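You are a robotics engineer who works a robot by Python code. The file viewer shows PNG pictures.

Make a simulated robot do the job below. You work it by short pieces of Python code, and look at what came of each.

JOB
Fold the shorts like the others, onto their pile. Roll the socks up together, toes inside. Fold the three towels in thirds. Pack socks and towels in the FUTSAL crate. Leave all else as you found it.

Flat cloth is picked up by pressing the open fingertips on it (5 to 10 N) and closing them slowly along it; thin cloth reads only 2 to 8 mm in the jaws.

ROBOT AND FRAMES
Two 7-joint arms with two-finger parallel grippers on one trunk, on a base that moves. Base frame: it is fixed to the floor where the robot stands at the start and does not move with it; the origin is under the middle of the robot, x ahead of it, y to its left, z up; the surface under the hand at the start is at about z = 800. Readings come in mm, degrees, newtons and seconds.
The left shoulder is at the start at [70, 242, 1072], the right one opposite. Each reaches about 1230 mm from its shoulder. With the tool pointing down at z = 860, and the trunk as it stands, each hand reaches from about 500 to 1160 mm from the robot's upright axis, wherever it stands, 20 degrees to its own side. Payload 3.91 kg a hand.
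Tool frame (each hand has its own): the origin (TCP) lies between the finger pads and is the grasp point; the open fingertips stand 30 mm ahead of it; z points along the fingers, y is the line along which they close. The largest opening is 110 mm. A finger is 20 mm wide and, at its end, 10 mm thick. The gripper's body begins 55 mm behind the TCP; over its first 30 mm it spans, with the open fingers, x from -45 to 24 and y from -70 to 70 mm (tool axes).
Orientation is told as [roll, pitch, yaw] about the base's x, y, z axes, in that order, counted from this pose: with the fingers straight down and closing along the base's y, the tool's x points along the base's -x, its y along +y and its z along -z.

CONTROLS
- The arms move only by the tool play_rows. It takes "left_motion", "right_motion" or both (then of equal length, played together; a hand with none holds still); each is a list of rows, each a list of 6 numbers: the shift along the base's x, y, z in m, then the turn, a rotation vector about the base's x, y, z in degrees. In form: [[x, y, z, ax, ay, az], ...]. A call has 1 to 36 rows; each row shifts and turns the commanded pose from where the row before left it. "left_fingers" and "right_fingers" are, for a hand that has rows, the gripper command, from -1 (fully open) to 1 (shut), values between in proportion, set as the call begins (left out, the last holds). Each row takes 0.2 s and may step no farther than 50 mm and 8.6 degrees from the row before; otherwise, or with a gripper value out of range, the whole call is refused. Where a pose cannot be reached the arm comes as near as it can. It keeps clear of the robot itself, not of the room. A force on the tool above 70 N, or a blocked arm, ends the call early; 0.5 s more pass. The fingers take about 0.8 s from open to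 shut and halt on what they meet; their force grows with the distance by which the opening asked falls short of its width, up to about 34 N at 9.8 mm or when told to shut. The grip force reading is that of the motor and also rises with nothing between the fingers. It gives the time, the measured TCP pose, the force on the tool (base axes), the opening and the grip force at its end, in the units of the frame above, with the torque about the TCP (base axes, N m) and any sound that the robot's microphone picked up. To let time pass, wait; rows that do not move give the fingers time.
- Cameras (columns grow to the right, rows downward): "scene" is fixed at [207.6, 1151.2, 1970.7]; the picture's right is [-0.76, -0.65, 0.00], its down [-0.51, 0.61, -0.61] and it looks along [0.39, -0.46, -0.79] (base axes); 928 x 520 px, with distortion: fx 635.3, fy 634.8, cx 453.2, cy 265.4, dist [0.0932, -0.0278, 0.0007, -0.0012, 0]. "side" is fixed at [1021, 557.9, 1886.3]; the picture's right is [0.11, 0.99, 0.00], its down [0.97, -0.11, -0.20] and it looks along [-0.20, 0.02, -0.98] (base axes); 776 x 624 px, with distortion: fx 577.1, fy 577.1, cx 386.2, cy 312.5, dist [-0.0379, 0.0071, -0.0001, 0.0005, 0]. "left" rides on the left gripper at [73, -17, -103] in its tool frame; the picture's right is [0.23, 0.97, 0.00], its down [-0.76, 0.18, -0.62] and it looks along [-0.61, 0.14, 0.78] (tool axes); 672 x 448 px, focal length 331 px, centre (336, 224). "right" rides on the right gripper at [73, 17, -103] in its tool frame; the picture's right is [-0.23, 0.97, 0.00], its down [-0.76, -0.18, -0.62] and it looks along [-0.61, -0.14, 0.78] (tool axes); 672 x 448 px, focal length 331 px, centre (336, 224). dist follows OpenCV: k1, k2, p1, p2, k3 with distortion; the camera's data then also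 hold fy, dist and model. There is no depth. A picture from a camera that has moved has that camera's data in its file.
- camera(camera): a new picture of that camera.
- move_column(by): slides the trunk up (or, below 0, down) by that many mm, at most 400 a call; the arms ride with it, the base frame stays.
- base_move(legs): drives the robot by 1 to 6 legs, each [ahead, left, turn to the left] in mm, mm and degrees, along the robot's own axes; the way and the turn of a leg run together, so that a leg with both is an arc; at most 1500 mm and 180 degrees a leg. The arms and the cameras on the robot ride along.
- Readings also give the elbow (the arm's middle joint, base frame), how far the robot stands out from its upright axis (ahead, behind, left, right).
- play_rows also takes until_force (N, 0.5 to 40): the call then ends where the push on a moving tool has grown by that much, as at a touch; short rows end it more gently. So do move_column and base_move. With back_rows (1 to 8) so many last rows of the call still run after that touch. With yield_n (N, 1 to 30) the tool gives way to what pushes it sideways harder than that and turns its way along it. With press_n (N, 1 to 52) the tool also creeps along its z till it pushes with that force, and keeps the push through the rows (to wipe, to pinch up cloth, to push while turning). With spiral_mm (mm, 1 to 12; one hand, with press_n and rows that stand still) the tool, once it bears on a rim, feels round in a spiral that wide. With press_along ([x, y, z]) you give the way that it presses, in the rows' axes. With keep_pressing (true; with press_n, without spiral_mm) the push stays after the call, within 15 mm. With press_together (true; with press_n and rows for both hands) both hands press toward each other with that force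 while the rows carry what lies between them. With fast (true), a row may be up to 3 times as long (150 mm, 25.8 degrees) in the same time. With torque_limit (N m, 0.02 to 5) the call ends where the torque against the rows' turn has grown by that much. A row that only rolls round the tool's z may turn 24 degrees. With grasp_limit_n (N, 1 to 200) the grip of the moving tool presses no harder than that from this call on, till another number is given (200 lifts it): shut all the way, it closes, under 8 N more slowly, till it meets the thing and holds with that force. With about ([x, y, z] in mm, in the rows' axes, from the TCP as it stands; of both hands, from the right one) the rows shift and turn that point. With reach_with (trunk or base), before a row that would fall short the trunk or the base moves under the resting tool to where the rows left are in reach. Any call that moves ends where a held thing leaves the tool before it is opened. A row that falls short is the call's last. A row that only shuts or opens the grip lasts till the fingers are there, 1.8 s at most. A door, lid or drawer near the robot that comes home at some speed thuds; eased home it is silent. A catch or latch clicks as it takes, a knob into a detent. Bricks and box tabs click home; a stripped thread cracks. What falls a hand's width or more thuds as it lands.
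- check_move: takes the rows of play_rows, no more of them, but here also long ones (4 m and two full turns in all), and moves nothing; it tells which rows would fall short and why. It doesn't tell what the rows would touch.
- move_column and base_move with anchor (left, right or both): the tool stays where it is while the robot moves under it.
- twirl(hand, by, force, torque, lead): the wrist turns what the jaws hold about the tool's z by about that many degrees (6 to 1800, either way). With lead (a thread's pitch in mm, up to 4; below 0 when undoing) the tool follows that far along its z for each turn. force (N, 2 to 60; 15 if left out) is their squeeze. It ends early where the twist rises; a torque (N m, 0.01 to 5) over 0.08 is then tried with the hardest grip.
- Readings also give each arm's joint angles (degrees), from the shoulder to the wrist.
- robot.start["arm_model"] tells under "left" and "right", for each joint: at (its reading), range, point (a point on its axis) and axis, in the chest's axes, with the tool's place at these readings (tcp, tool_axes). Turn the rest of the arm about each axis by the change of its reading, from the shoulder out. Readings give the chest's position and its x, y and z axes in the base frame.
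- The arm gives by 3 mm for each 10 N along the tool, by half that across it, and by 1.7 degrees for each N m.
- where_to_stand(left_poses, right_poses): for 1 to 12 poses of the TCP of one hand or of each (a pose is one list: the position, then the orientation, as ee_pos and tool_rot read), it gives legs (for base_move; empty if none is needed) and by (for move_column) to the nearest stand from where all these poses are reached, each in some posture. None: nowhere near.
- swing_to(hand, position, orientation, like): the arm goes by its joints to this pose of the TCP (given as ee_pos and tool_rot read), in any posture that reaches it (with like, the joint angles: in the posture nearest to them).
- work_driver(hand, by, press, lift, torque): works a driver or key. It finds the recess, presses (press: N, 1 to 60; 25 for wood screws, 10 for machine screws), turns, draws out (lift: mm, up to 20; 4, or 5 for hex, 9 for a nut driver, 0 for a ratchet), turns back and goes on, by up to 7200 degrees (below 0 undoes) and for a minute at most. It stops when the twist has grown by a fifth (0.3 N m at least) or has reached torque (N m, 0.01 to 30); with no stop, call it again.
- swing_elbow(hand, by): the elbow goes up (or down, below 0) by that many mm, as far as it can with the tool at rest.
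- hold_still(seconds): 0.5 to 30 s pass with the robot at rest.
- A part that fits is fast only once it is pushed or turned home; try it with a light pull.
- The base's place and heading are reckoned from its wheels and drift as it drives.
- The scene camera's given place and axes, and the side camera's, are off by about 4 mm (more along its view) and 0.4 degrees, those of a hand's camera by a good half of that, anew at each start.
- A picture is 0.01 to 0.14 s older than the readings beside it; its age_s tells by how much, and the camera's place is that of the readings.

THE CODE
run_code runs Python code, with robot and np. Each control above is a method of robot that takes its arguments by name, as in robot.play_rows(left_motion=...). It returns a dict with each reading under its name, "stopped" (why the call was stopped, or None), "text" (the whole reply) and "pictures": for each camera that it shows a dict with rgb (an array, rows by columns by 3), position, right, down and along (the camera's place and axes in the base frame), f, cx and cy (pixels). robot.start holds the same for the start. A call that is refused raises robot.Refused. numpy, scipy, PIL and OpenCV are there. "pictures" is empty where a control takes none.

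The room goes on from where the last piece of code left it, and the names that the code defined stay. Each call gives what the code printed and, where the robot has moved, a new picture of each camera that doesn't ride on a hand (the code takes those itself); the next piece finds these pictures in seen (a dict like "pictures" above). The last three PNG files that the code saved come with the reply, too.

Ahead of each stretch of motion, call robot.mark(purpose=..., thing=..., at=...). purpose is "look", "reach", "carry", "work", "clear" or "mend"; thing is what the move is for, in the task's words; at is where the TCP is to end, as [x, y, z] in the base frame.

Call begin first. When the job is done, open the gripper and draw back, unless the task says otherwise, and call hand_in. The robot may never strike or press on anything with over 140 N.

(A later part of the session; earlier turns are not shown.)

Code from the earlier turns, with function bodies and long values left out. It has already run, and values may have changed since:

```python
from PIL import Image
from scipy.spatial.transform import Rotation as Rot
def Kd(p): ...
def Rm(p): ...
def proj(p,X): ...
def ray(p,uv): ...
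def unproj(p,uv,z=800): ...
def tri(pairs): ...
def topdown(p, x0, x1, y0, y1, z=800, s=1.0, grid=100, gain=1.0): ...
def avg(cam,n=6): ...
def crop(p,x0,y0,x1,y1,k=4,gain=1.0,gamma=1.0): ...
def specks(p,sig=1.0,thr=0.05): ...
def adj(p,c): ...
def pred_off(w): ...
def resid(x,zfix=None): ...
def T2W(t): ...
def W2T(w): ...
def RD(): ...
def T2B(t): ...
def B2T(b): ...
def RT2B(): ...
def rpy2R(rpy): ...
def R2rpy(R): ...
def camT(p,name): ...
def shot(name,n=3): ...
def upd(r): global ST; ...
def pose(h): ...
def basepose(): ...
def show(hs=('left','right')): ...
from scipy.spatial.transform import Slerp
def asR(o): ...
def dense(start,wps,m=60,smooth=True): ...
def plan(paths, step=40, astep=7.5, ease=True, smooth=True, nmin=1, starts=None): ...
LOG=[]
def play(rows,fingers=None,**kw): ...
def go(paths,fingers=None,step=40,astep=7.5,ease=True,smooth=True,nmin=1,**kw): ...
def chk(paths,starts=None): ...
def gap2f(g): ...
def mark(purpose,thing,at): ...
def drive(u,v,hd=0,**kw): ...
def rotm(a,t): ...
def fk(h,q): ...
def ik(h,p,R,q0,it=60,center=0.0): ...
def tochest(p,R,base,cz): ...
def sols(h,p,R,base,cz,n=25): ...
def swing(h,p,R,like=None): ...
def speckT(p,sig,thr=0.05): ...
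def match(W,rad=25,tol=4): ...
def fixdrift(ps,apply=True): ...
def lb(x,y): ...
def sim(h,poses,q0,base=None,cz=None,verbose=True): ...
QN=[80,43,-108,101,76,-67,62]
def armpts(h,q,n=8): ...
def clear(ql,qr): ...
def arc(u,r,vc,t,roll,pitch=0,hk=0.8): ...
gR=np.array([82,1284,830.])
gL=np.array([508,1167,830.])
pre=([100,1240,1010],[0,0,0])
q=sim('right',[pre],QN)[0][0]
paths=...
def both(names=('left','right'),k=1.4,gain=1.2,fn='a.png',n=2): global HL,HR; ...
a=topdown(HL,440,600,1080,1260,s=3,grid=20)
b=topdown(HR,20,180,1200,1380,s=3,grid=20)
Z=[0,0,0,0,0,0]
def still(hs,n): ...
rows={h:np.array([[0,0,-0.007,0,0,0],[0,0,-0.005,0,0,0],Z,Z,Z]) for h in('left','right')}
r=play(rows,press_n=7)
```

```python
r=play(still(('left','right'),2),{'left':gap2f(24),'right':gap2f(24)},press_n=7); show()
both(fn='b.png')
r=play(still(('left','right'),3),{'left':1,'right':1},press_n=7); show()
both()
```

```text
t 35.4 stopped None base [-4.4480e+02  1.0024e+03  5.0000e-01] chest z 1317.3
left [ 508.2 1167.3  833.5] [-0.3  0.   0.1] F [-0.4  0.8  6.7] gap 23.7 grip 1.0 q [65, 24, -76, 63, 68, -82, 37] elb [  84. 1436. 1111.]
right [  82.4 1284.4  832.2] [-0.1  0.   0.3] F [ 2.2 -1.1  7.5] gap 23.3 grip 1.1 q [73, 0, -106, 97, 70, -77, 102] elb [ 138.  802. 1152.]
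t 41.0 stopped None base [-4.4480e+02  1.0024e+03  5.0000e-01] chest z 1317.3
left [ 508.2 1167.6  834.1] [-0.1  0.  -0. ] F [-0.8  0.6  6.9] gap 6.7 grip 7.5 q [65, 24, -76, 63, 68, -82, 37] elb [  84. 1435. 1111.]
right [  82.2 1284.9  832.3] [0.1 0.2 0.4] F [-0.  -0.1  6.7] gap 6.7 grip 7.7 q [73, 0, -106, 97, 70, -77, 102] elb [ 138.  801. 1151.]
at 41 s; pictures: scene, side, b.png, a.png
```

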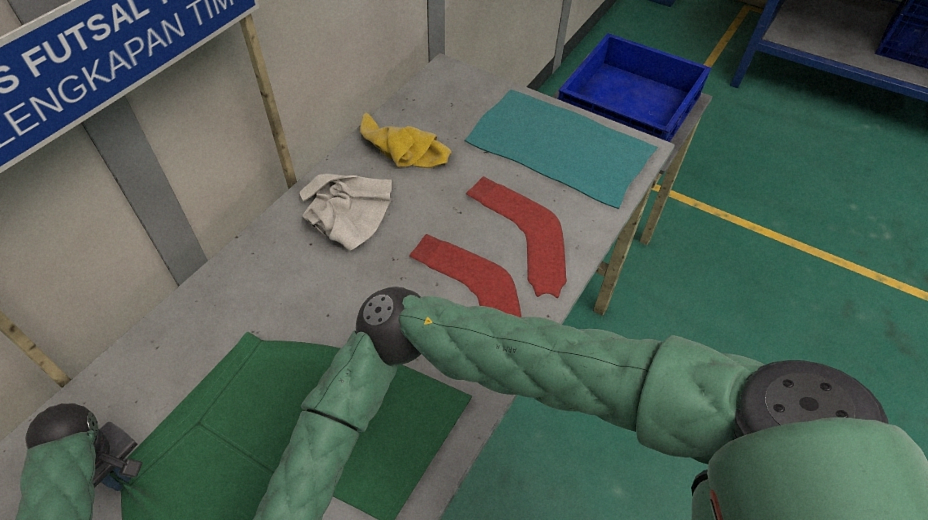

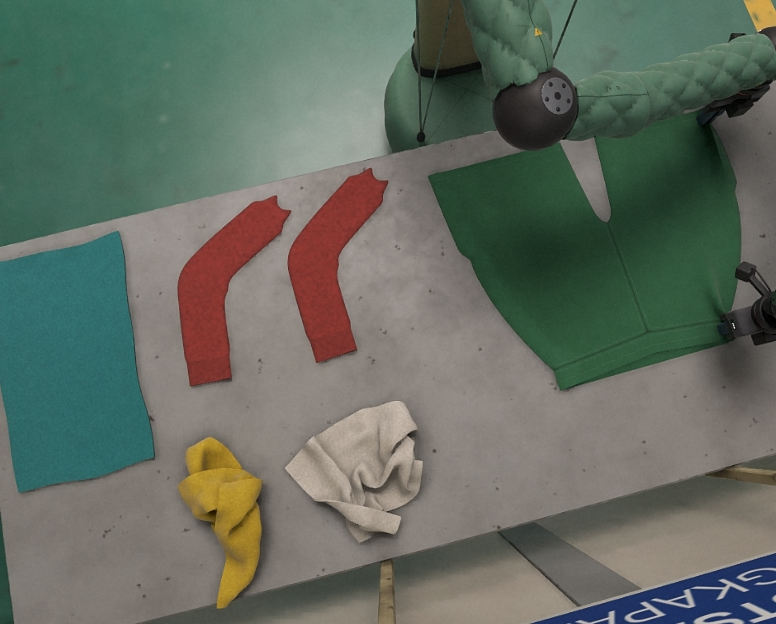

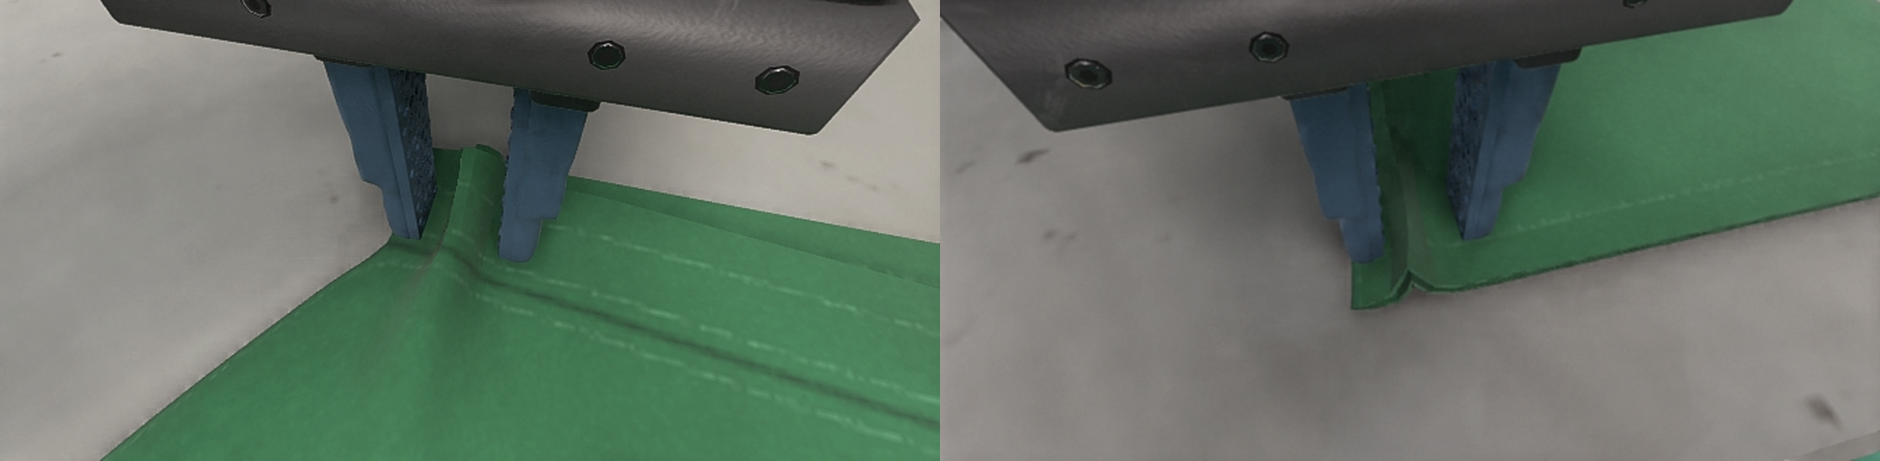

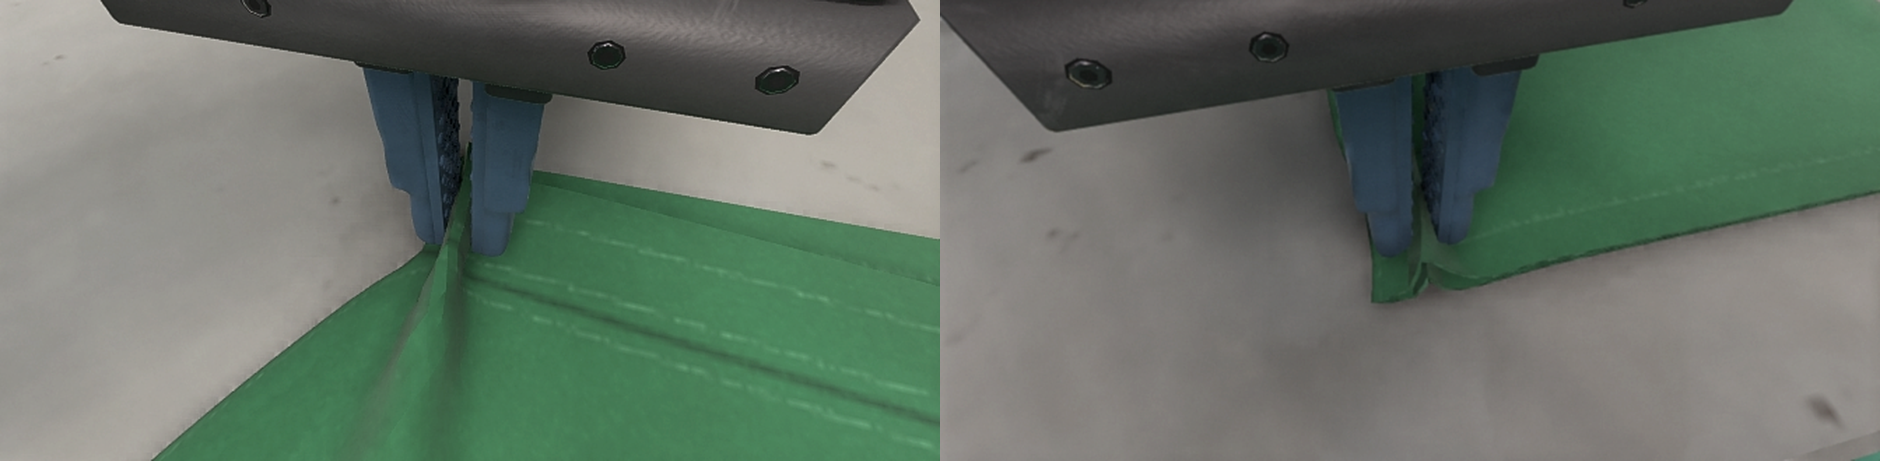

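```python
print(LOG[-1])
S=shot('side',3); topdown(S,0,600,620,1380,s=1.6,gain=1.3,grid=50).save('a.png')
```

```text
clock: 41.0
left_ee_pos: [904.1, 1220.1, 834.1]
left_tool_rot: [-0.1, 0.0, 7.5]
left_ft_force: [-0.9, 0.5, 6.9]
left_mean force: [-0.95, 0.72, 6.83]
left_ft_torque: [0.01, 0.07, 0.0]
left_finger_gap: 6.7
left_gripper_force: 7.5
left_joint angles: [65.0, 24.0, -75.8, 63.0, 67.7, -82.3, 37.2]
left_elbow: [448.0, 1430.0, 1111.0]
right_ee_pos: [466.4, 1280.6, 832.3]
right_tool_rot: [0.1, 0.2, 7.9]
right_ft_force: [0.0, -0.1, 6.7]
right_mean force: [0.02, -0.16, 6.79]
right_ft_torque: [-0.05, -0.05, 0.01]
right_finger_gap: 6.7
right_gripper_force: 7.7
right_joint angles: [73.1, -0.1, -105.7, 96.8, 70.4, -77.1, 101.6]
right_elbow: [585.0, 808.0, 1151.0]
left joints allow a turn about the tool's z of: [210.0, -140.0]
right joints allow a turn about the tool's z of: [100.0, -270.0]
trunk travel left (down, up): [-763.0, 177.0]
robot x, y, heading: [-19.1, 931.5, 8.0]
stands out: [1020.0, 270.0, 530.0, 310.0]
chest position: [-9.6, 935.8, 1317.3]
chest axes: [[0.9903, 0.1387, -0.0098], [-0.1387, 0.9903, -0.0023], [0.0094, 0.0037, 0.9999]]
at 41 s; pictures: a.png
```

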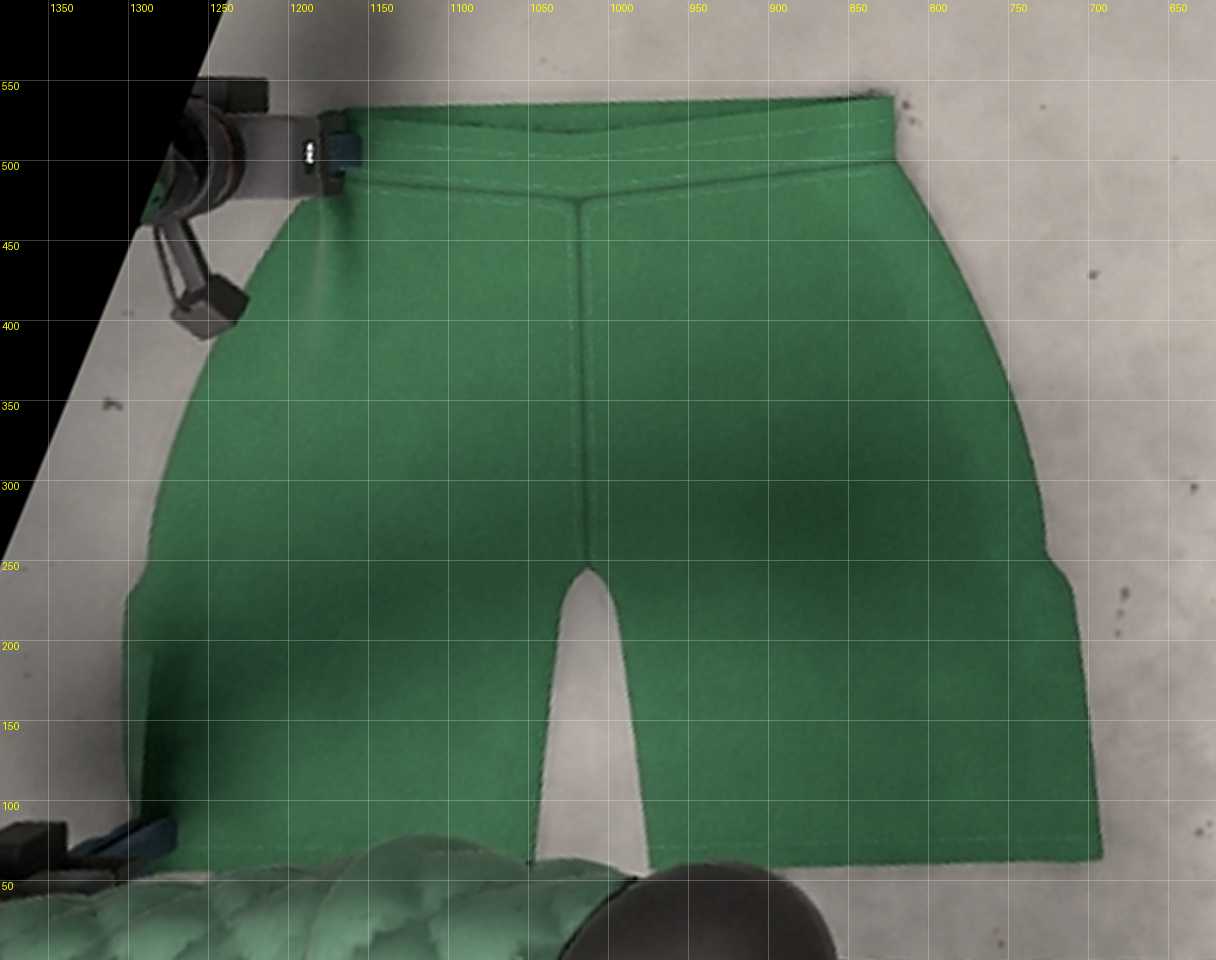

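```python
def tip2tcp(tip,o): return np.asarray(tip,float)-30*asR(o)[:,2]
def foldpath(p0,p1,ts,o0,o1,hk=0.92,oe=1.0):
    # p0,p1 fingertip points; half ellipse between them
    p0=np.asarray(p0,float);p1=np.asarray(p1,float); r=np.linalg.norm((p1-p0)[:2])/2
    sl=Slerp([0,1],Rot.from_matrix([asR(o0),asR(o1)])); out=[]
    for t in np.radians(ts):
        f=(1-np.cos(t))/2; R=sl(min(1,(t/np.pi)/oe)).as_matrix()
        out.append((tip2tcp(p0+(p1-p0)*f+[0,0,hk*r*np.sin(t)],R),R))
    return out
TS=np.arange(15,181,15)
fR=foldpath([82,1285,802],[90,745,814],TS,[0,0,0],[40,0,0],oe=0.9)
fL=foldpath([508,1167.5,804],[514,881,815],TS,[0,0,0],[32,-14,0],oe=0.9)
r=chk({'left':fL,'right':fR})
```

```text
every row is in reach
at 41 s; pictures: scene, side
```

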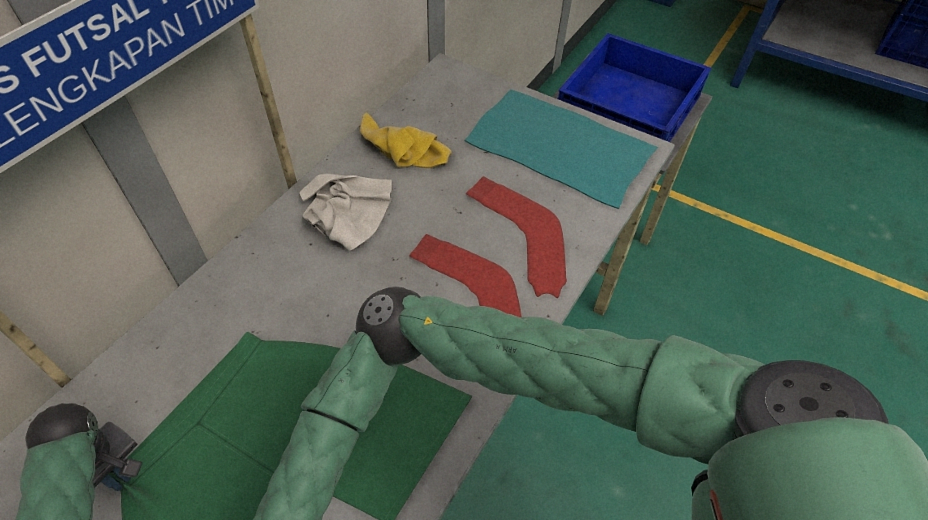

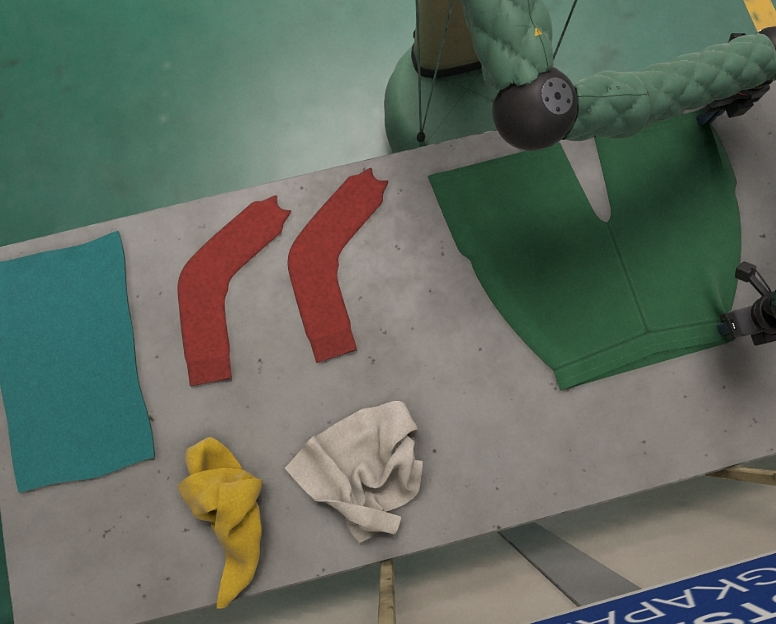

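```python
mark('work','shorts, fold leg on leg',fR[-1][0])
r=go({'left':fL[:9],'right':fR[:9]},step=30); show()
both()
C=shot('scene',2); crop(C,80,200,560,520,3,1.4).save('b.png')
```

```text
t 45.8 stopped None base [-4.4480e+02  1.0024e+03  5.0000e-01] chest z 1317.4
left [508.3 907.7 929.4] [ 26.7 -11.8   0.4] F [-1.5 -0.5 -0.5] gap 6.7 grip 6.5 q [74, -1, -87, 53, 51, -98, 57] elb [ 142. 1204. 1176.]
right [  89.7  804.9 1009.6] [33.4  0.1 -0.2] F [ 1.   1.4 -1.4] gap 5.9 grip 5.9 q [71, 69, -88, 134, 90, -53, 60] elb [-158.  269. 1244.]
at 47 s; pictures: scene, side, a.png, b.png
```

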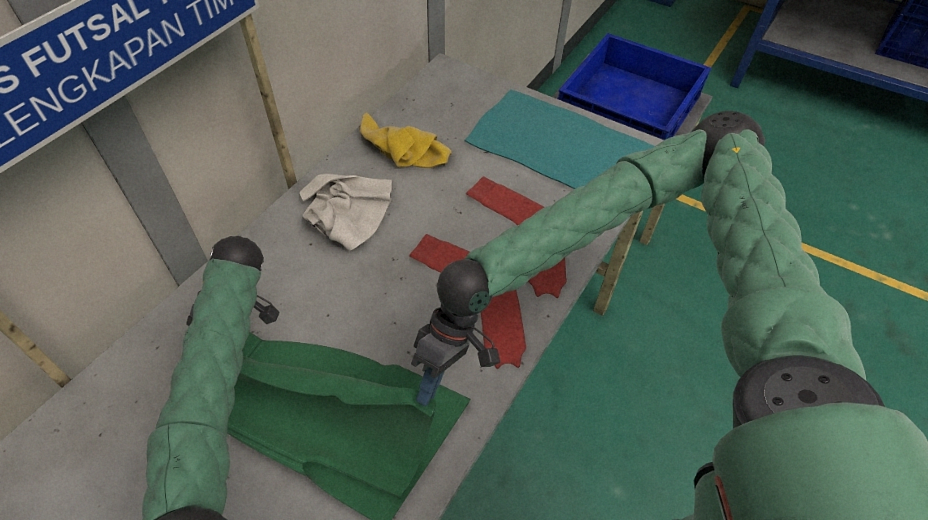

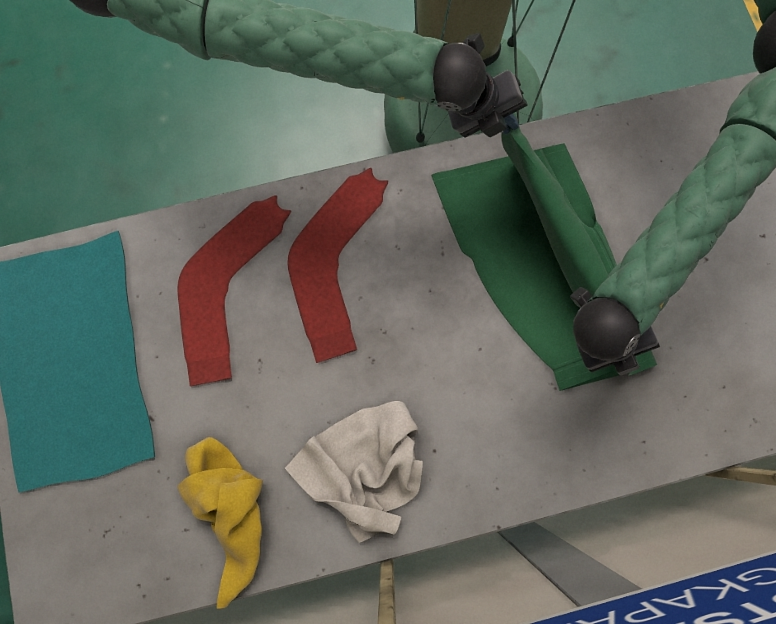

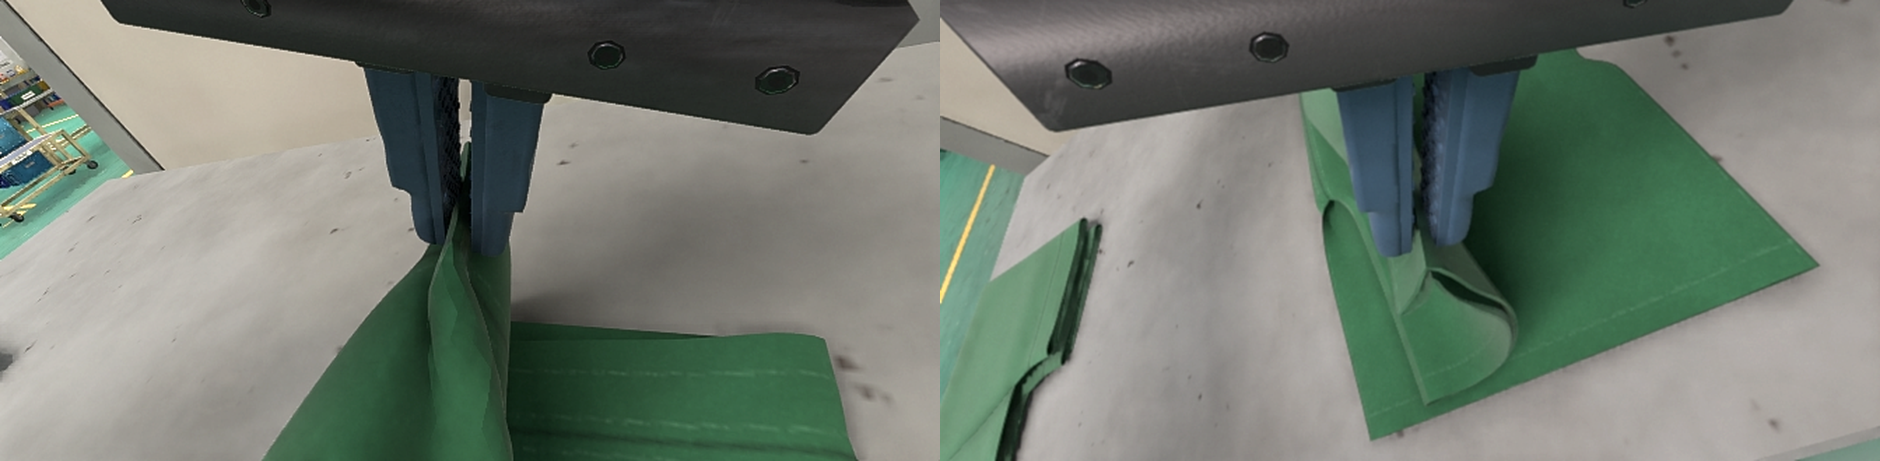

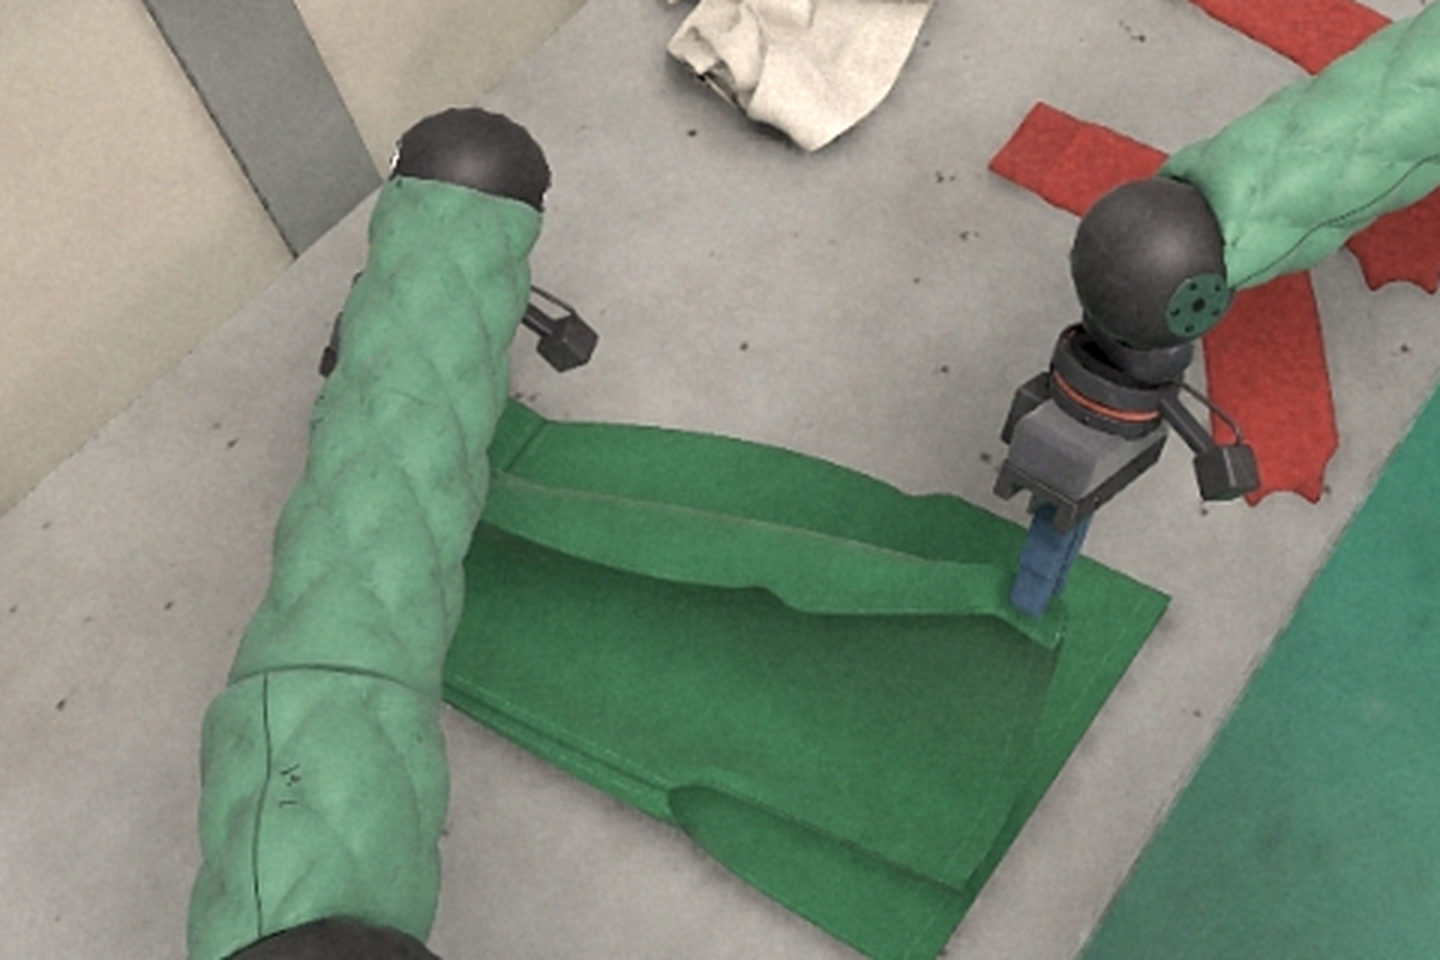

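```python
S=shot('side',3); a=topdown(S,0,600,620,1100,s=1.6,gain=1.4,grid=50); b=topdown(C,0,600,620,1100,s=1.6,gain=1.4,grid=50)
Image.fromarray(np.hstack([a,b])).save('a.png')
```

```text
at 47 s; pictures: a.png
```

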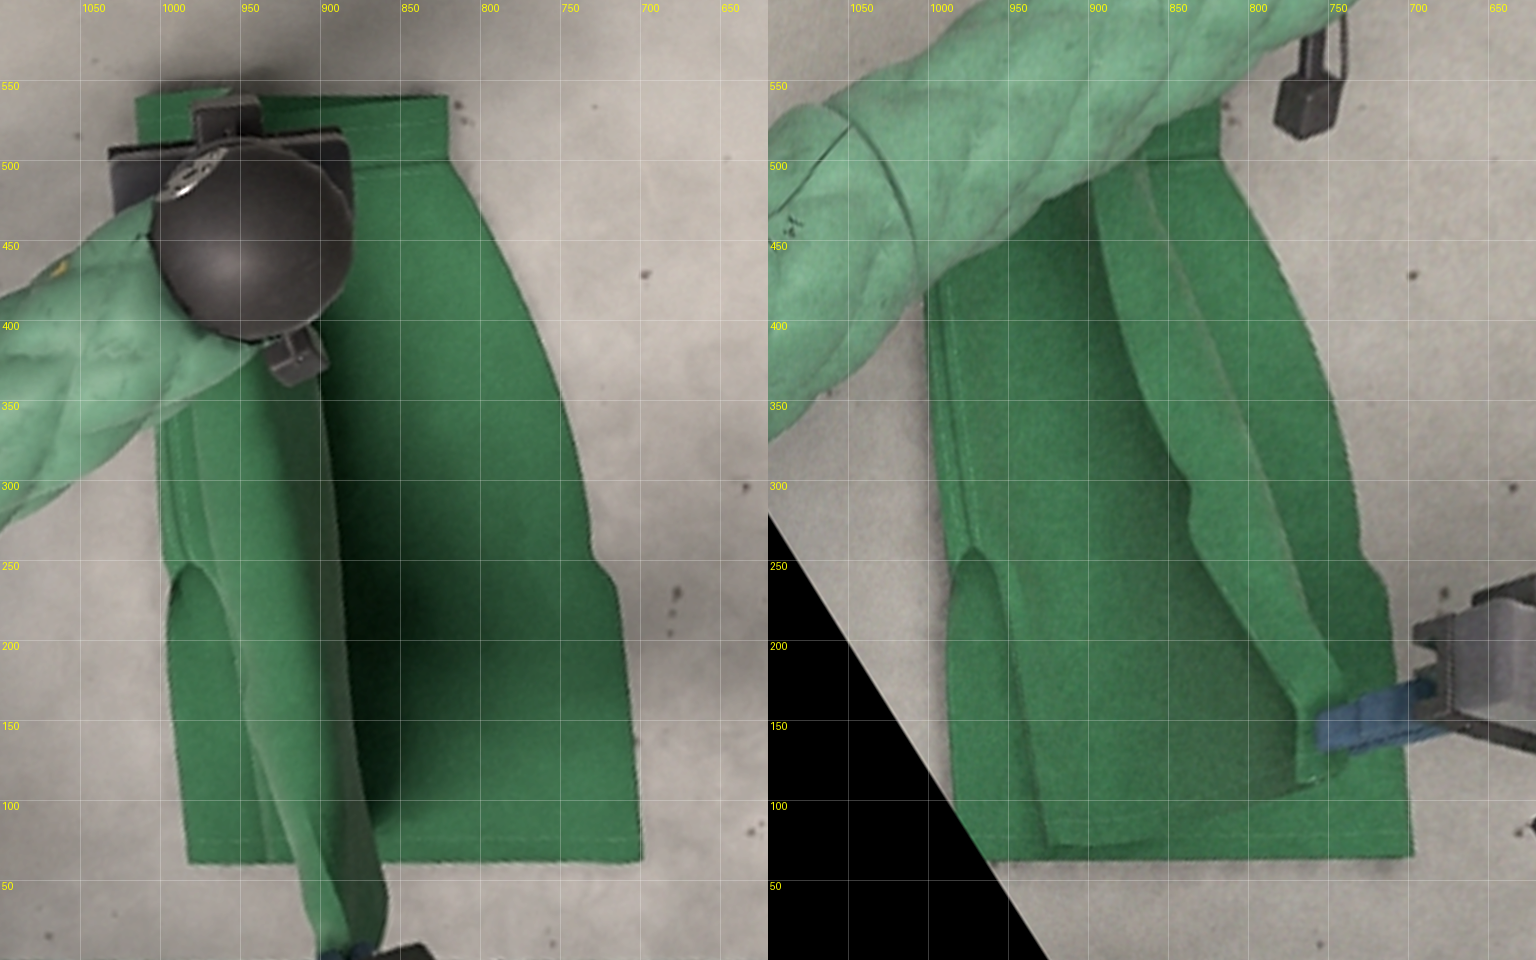

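```python
def tp(tip,o): return (tip2tcp(tip,o),asR(o))
mark('mend','shorts, top leg landed too far right',[90,985,1085])
aR=tp([90,1000,1060],[25,0,0]); aL=tp([509,1010,938],[22,-8,0])
mR=tp([90,900,1035],[30,0,0]); mL=tp([510,965,925],[24,-10,0])
r=go({'left':[mL,aL],'right':[mR,aR]},step=25); show()
def views(x0,x1,y0,y1,s=1.6,z=800,fn='a.png',gain=1.4,grid=50):
    global S,C
    S=shot('side',3);C=shot('scene',3)
    Image.fromarray(np.hstack([topdown(S,x0,x1,y0,y1,s=s,z=z,gain=gain,grid=grid),topdown(C,x0,x1,y0,y1,s=s,z=z,gain=gain,grid=grid)])).save(fn)
views(0,600,620,1150); both(fn='b.png')
```

```text
t 50.0 stopped None base [-4.4480e+02  1.0025e+03  5.0000e-01] chest z 1317.3
left [ 504.6 1000.4  965. ] [22.3 -7.9  0.2] F [-0.6 -0.1 -0.4] gap 6.7 grip 6.3 q [75, 10, -84, 64, 56, -100, 54] elb [ 142. 1309. 1186.]
right [  89.   990.7 1087.2] [25.  -0.1  0.1] F [-0.1  1.1 -1.1] gap 5.9 grip 6.4 q [81, 44, -87, 134, 82, -67, 90] elb [  36.  414. 1255.]
at 52 s; pictures: scene, side, a.png, b.png
```

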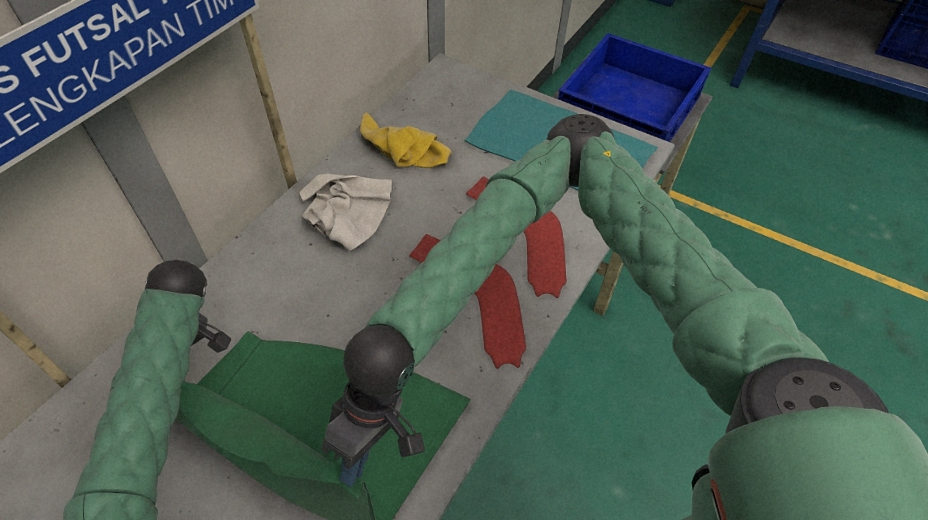

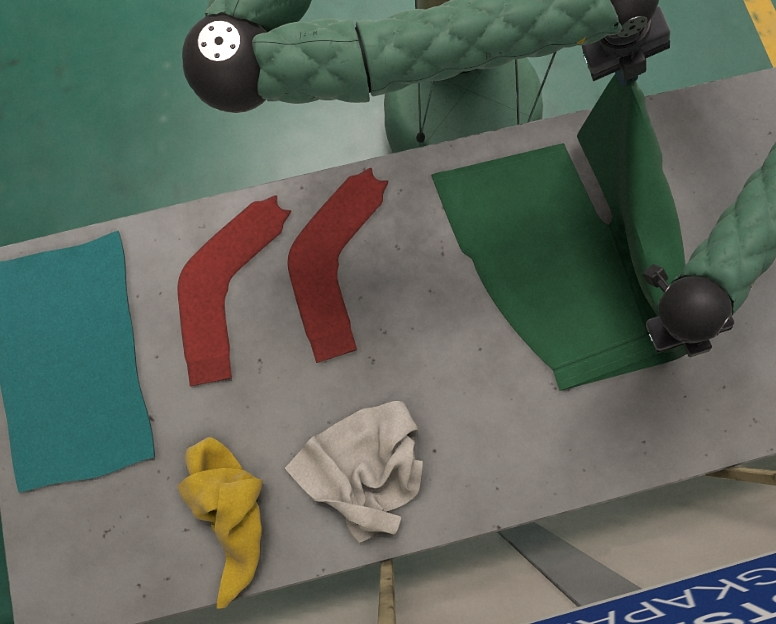

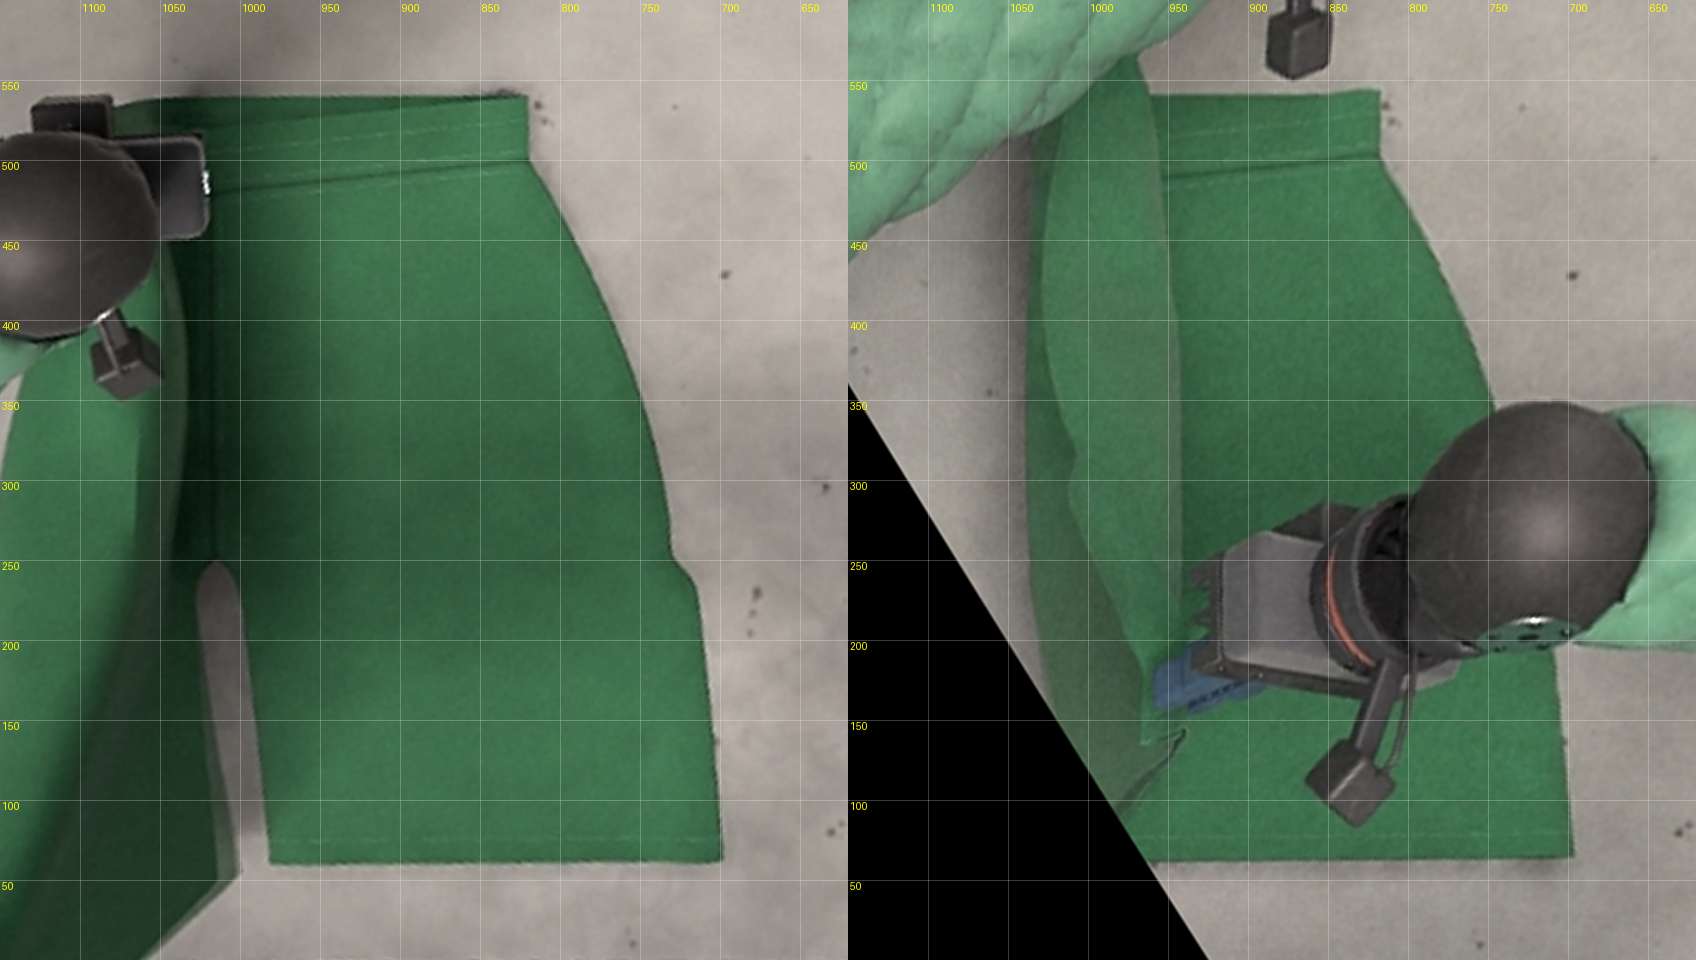

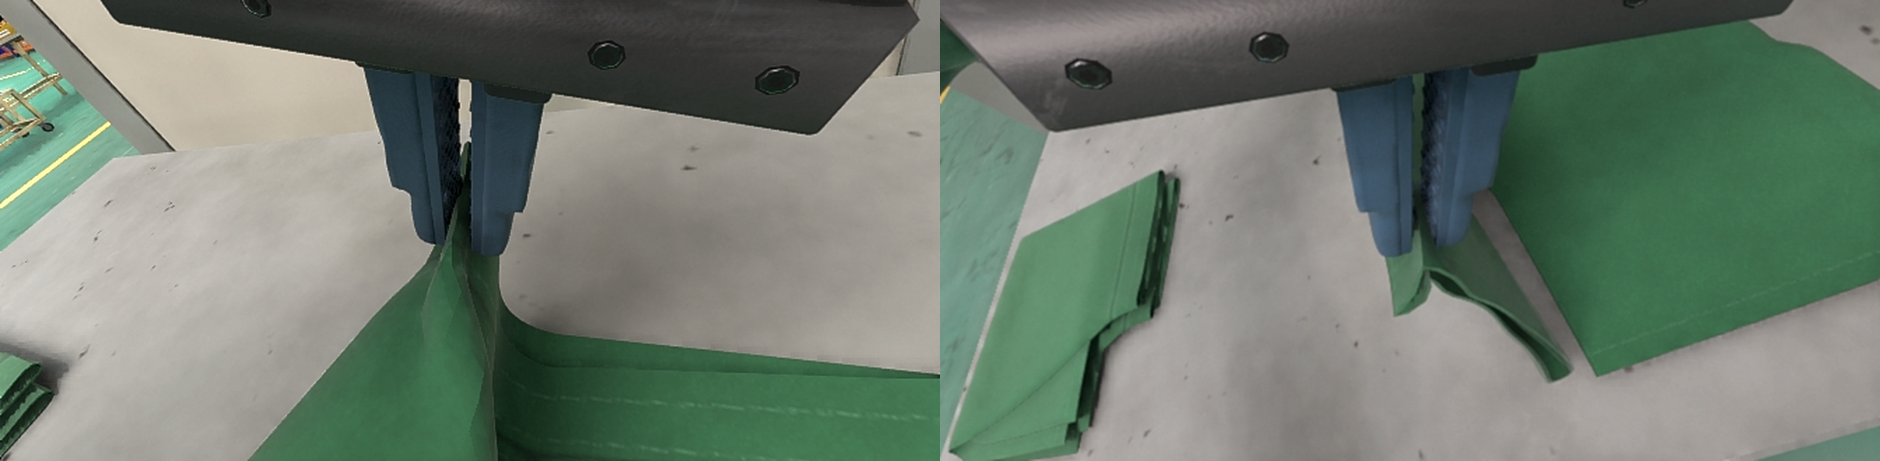

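```python
def hp(x,y,k=1.4): # point in the 'both' picture -> (cam,uv)
    w=int(672*k)
    if x>=w: return (HR,(671.5-(x-w+0.5)/k,329.5-(y+0.5)/k))
    return (HL,(671.5-(x+0.5)/k,329.5-(y+0.5)/k))
X,res=tri([(S,(577,137)),hp(1568,376)]); print(X,res)
print(unproj(*hp(1597,376),802))
```

```text
[ 65.29137271 999.228883   826.10028501] [np.float64(1.1463235552394697), np.float64(1.146323555239554)]
[[ 62.13163032 981.70865153 802.        ]]
at 52 s; pictures: none, as the robot has not moved
```

```python
wR=[tp([90,978,1038],[26,0,0]),tp([90,930,1002],[30,0,0]),tp([91,860,938],[36,0,0]),tp([92,790,866],[42,0,0]),tp([92,752,829],[45,0,0])]
wL=[tp([509,1002,932],[23,-8,0]),tp([510,977,914],[25,-10,0]),tp([511,939,882],[28,-12,0]),tp([512,901,848],[31,-14,0]),tp([513,880,829],[32,-14,0])]
mark('work','shorts, fold leg on leg',wR[-1][0])
r=go({'left':wL,'right':wR},step=22); show()
views(0,600,620,1150); both(fn='b.png')
```

```text
t 56.4 stopped None base [-4.4480e+02  1.0024e+03  5.0000e-01] chest z 1316.8
left [507.1 864.8 854. ] [ 31.7 -13.9  -0. ] F [-0.9 -0.2 -0.1] gap 6.3 grip 6.1 q [71, -10, -91, 38, 46, -94, 56] elb [ 117. 1115. 1144.]
right [ 92.1 731.  849.8] [44.8 -0.1 -0.1] F [ 0.1  2.  -1.2] gap 5.9 grip 5.5 q [55, 73, -91, 120, 106, -36, 25] elb [-210.  257. 1205.]
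at 58 s; pictures: scene, side, a.png, b.png
```

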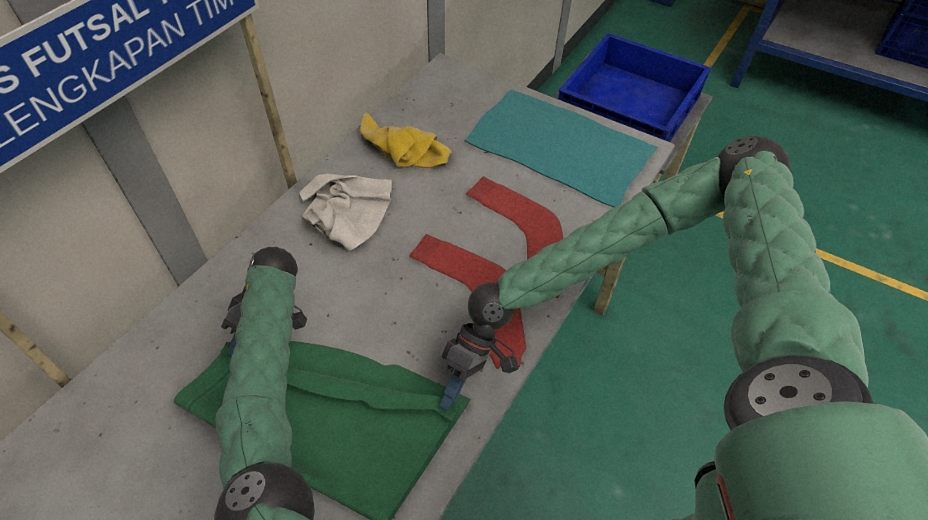

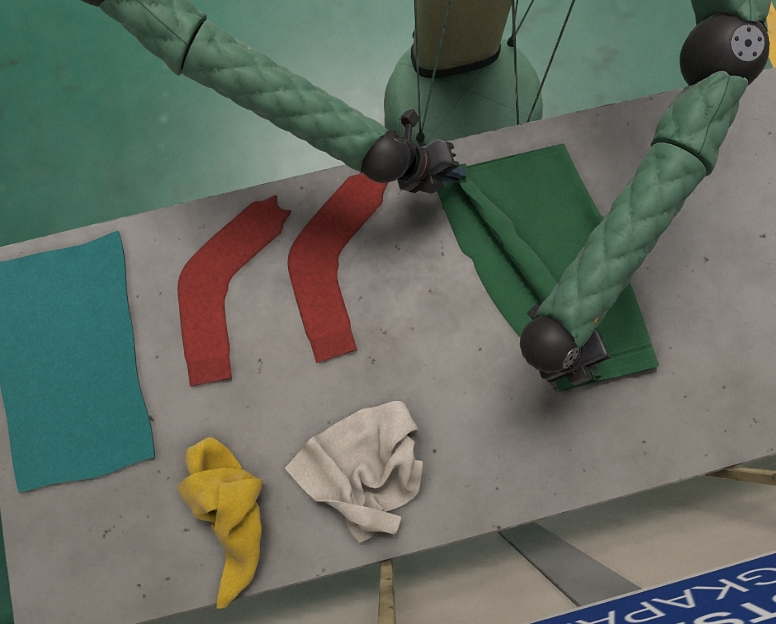

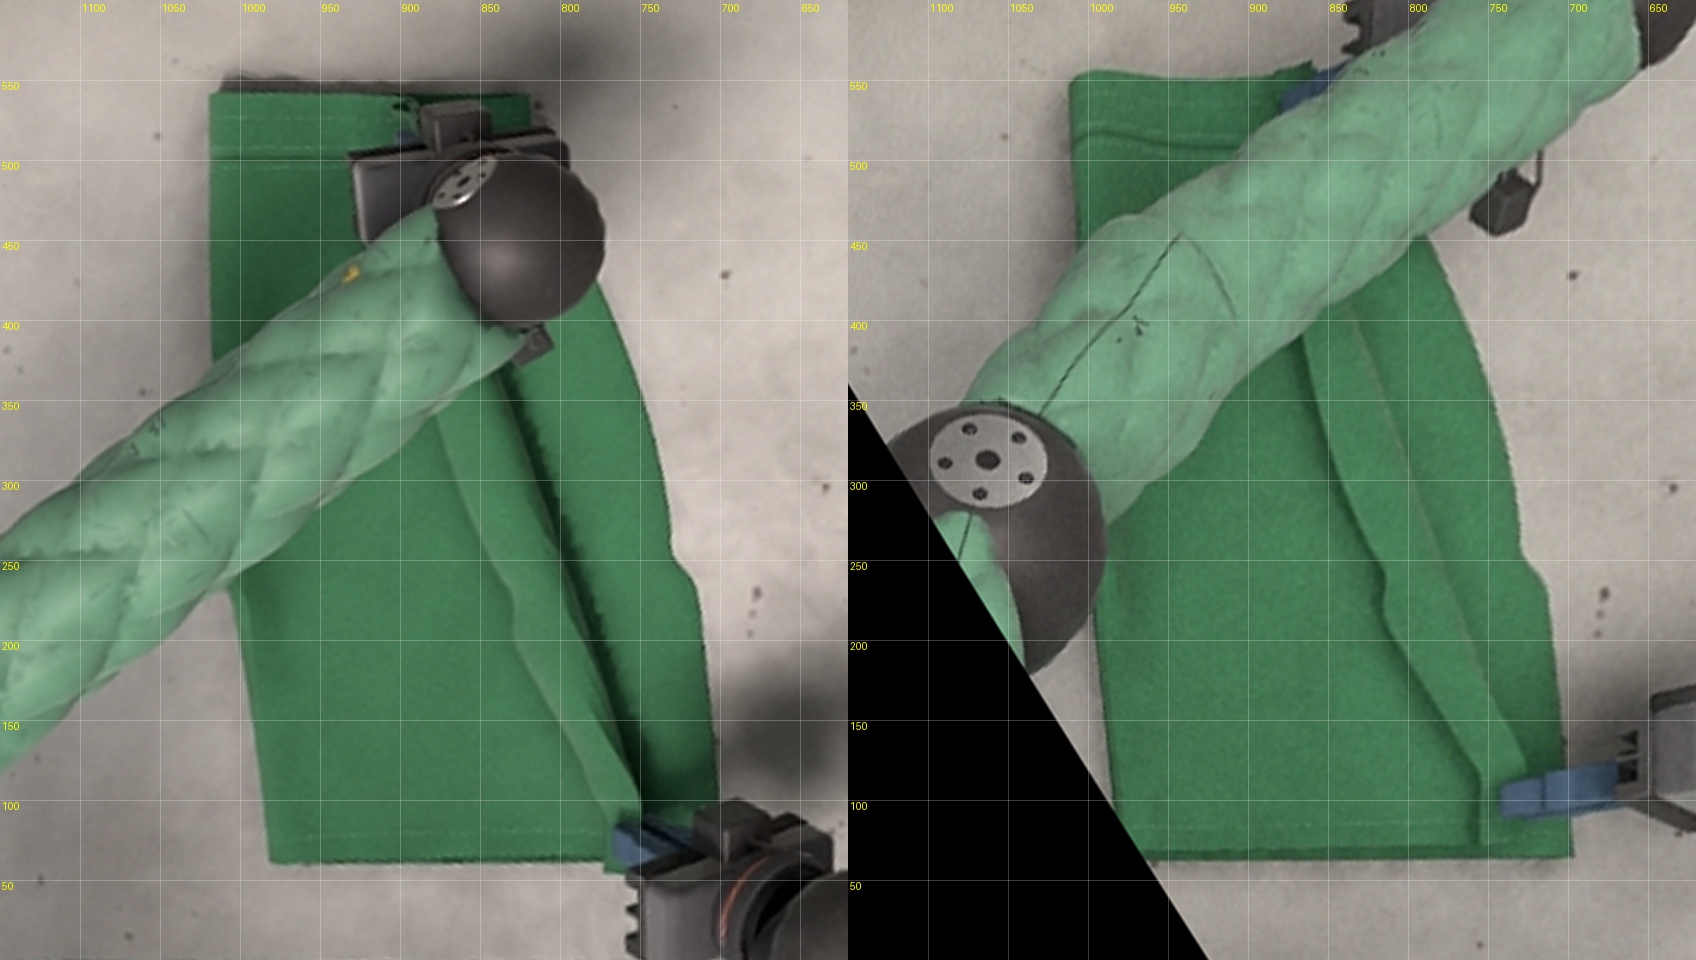

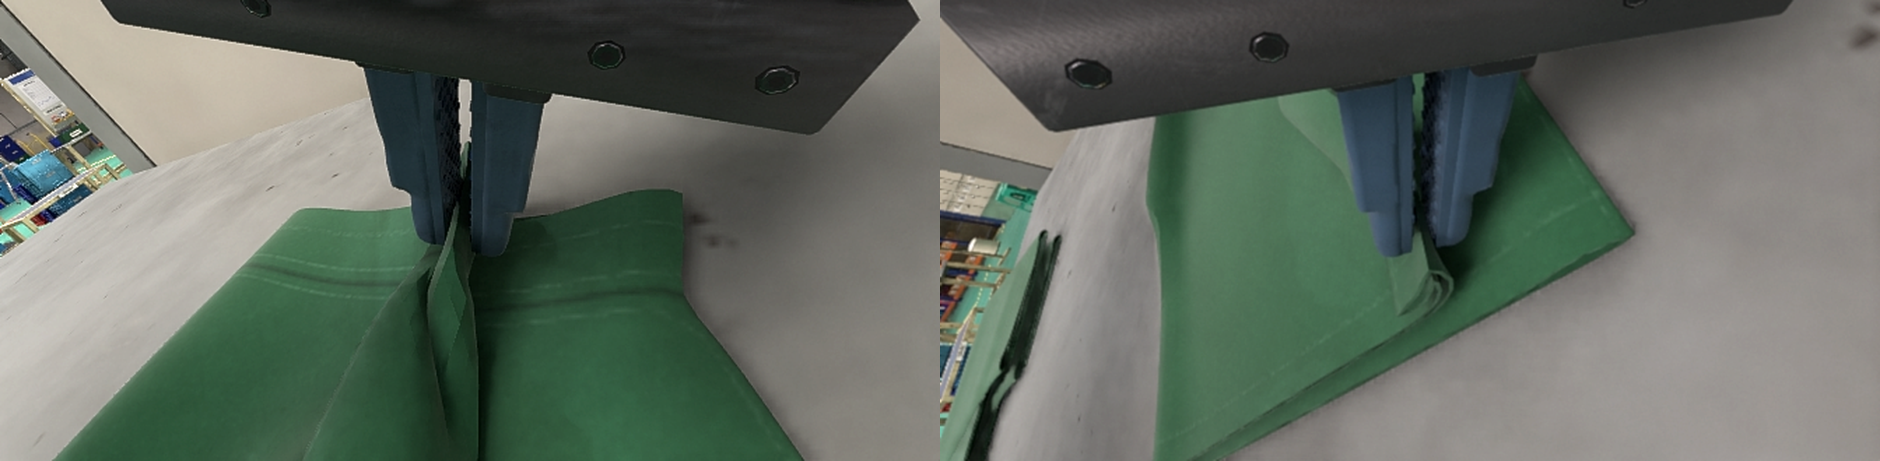

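```python
def cat(*rs): return {h:np.vstack([r[h] for r in rs]) for h in rs[0]}
pL,RL=pose('left');pR,RR=pose('right')
mark('clear','shorts',pR+[0,-70,70])
rows=cat(still(('left','right'),2),plan({'left':[(pL+[-5,-25,30],RL),(pL+[-10,-40,85],[20,-10,0])],'right':[(pR+[0,-35,25],RR),(pR+[0,-70,70],[35,0,0])]},step=35))
r=play(rows,{'left':gap2f(36),'right':gap2f(36)}); show()
views(0,600,620,1150); both(fn='b.png')
```

```text
t 59.8 stopped None base [-4.4480e+02  1.0024e+03  5.0000e-01] chest z 1317.5
left [497.  823.8 938.2] [ 19.9 -10.    0.2] F [ 0.4 -0.2 -0.2] gap 36.3 grip 0.0 q [74, -7, -84, 47, 53, -95, 56] elb [ 134. 1143. 1176.]
right [ 91.7 659.8 919.6] [35.2  0.   0.1] F [-0.6  1.4 -1. ] gap 35.9 grip 0.1 q [60, 80, -87, 124, 101, -48, 31] elb [-260.  234. 1256.]
at 60 s; pictures: scene, side, a.png, b.png
```

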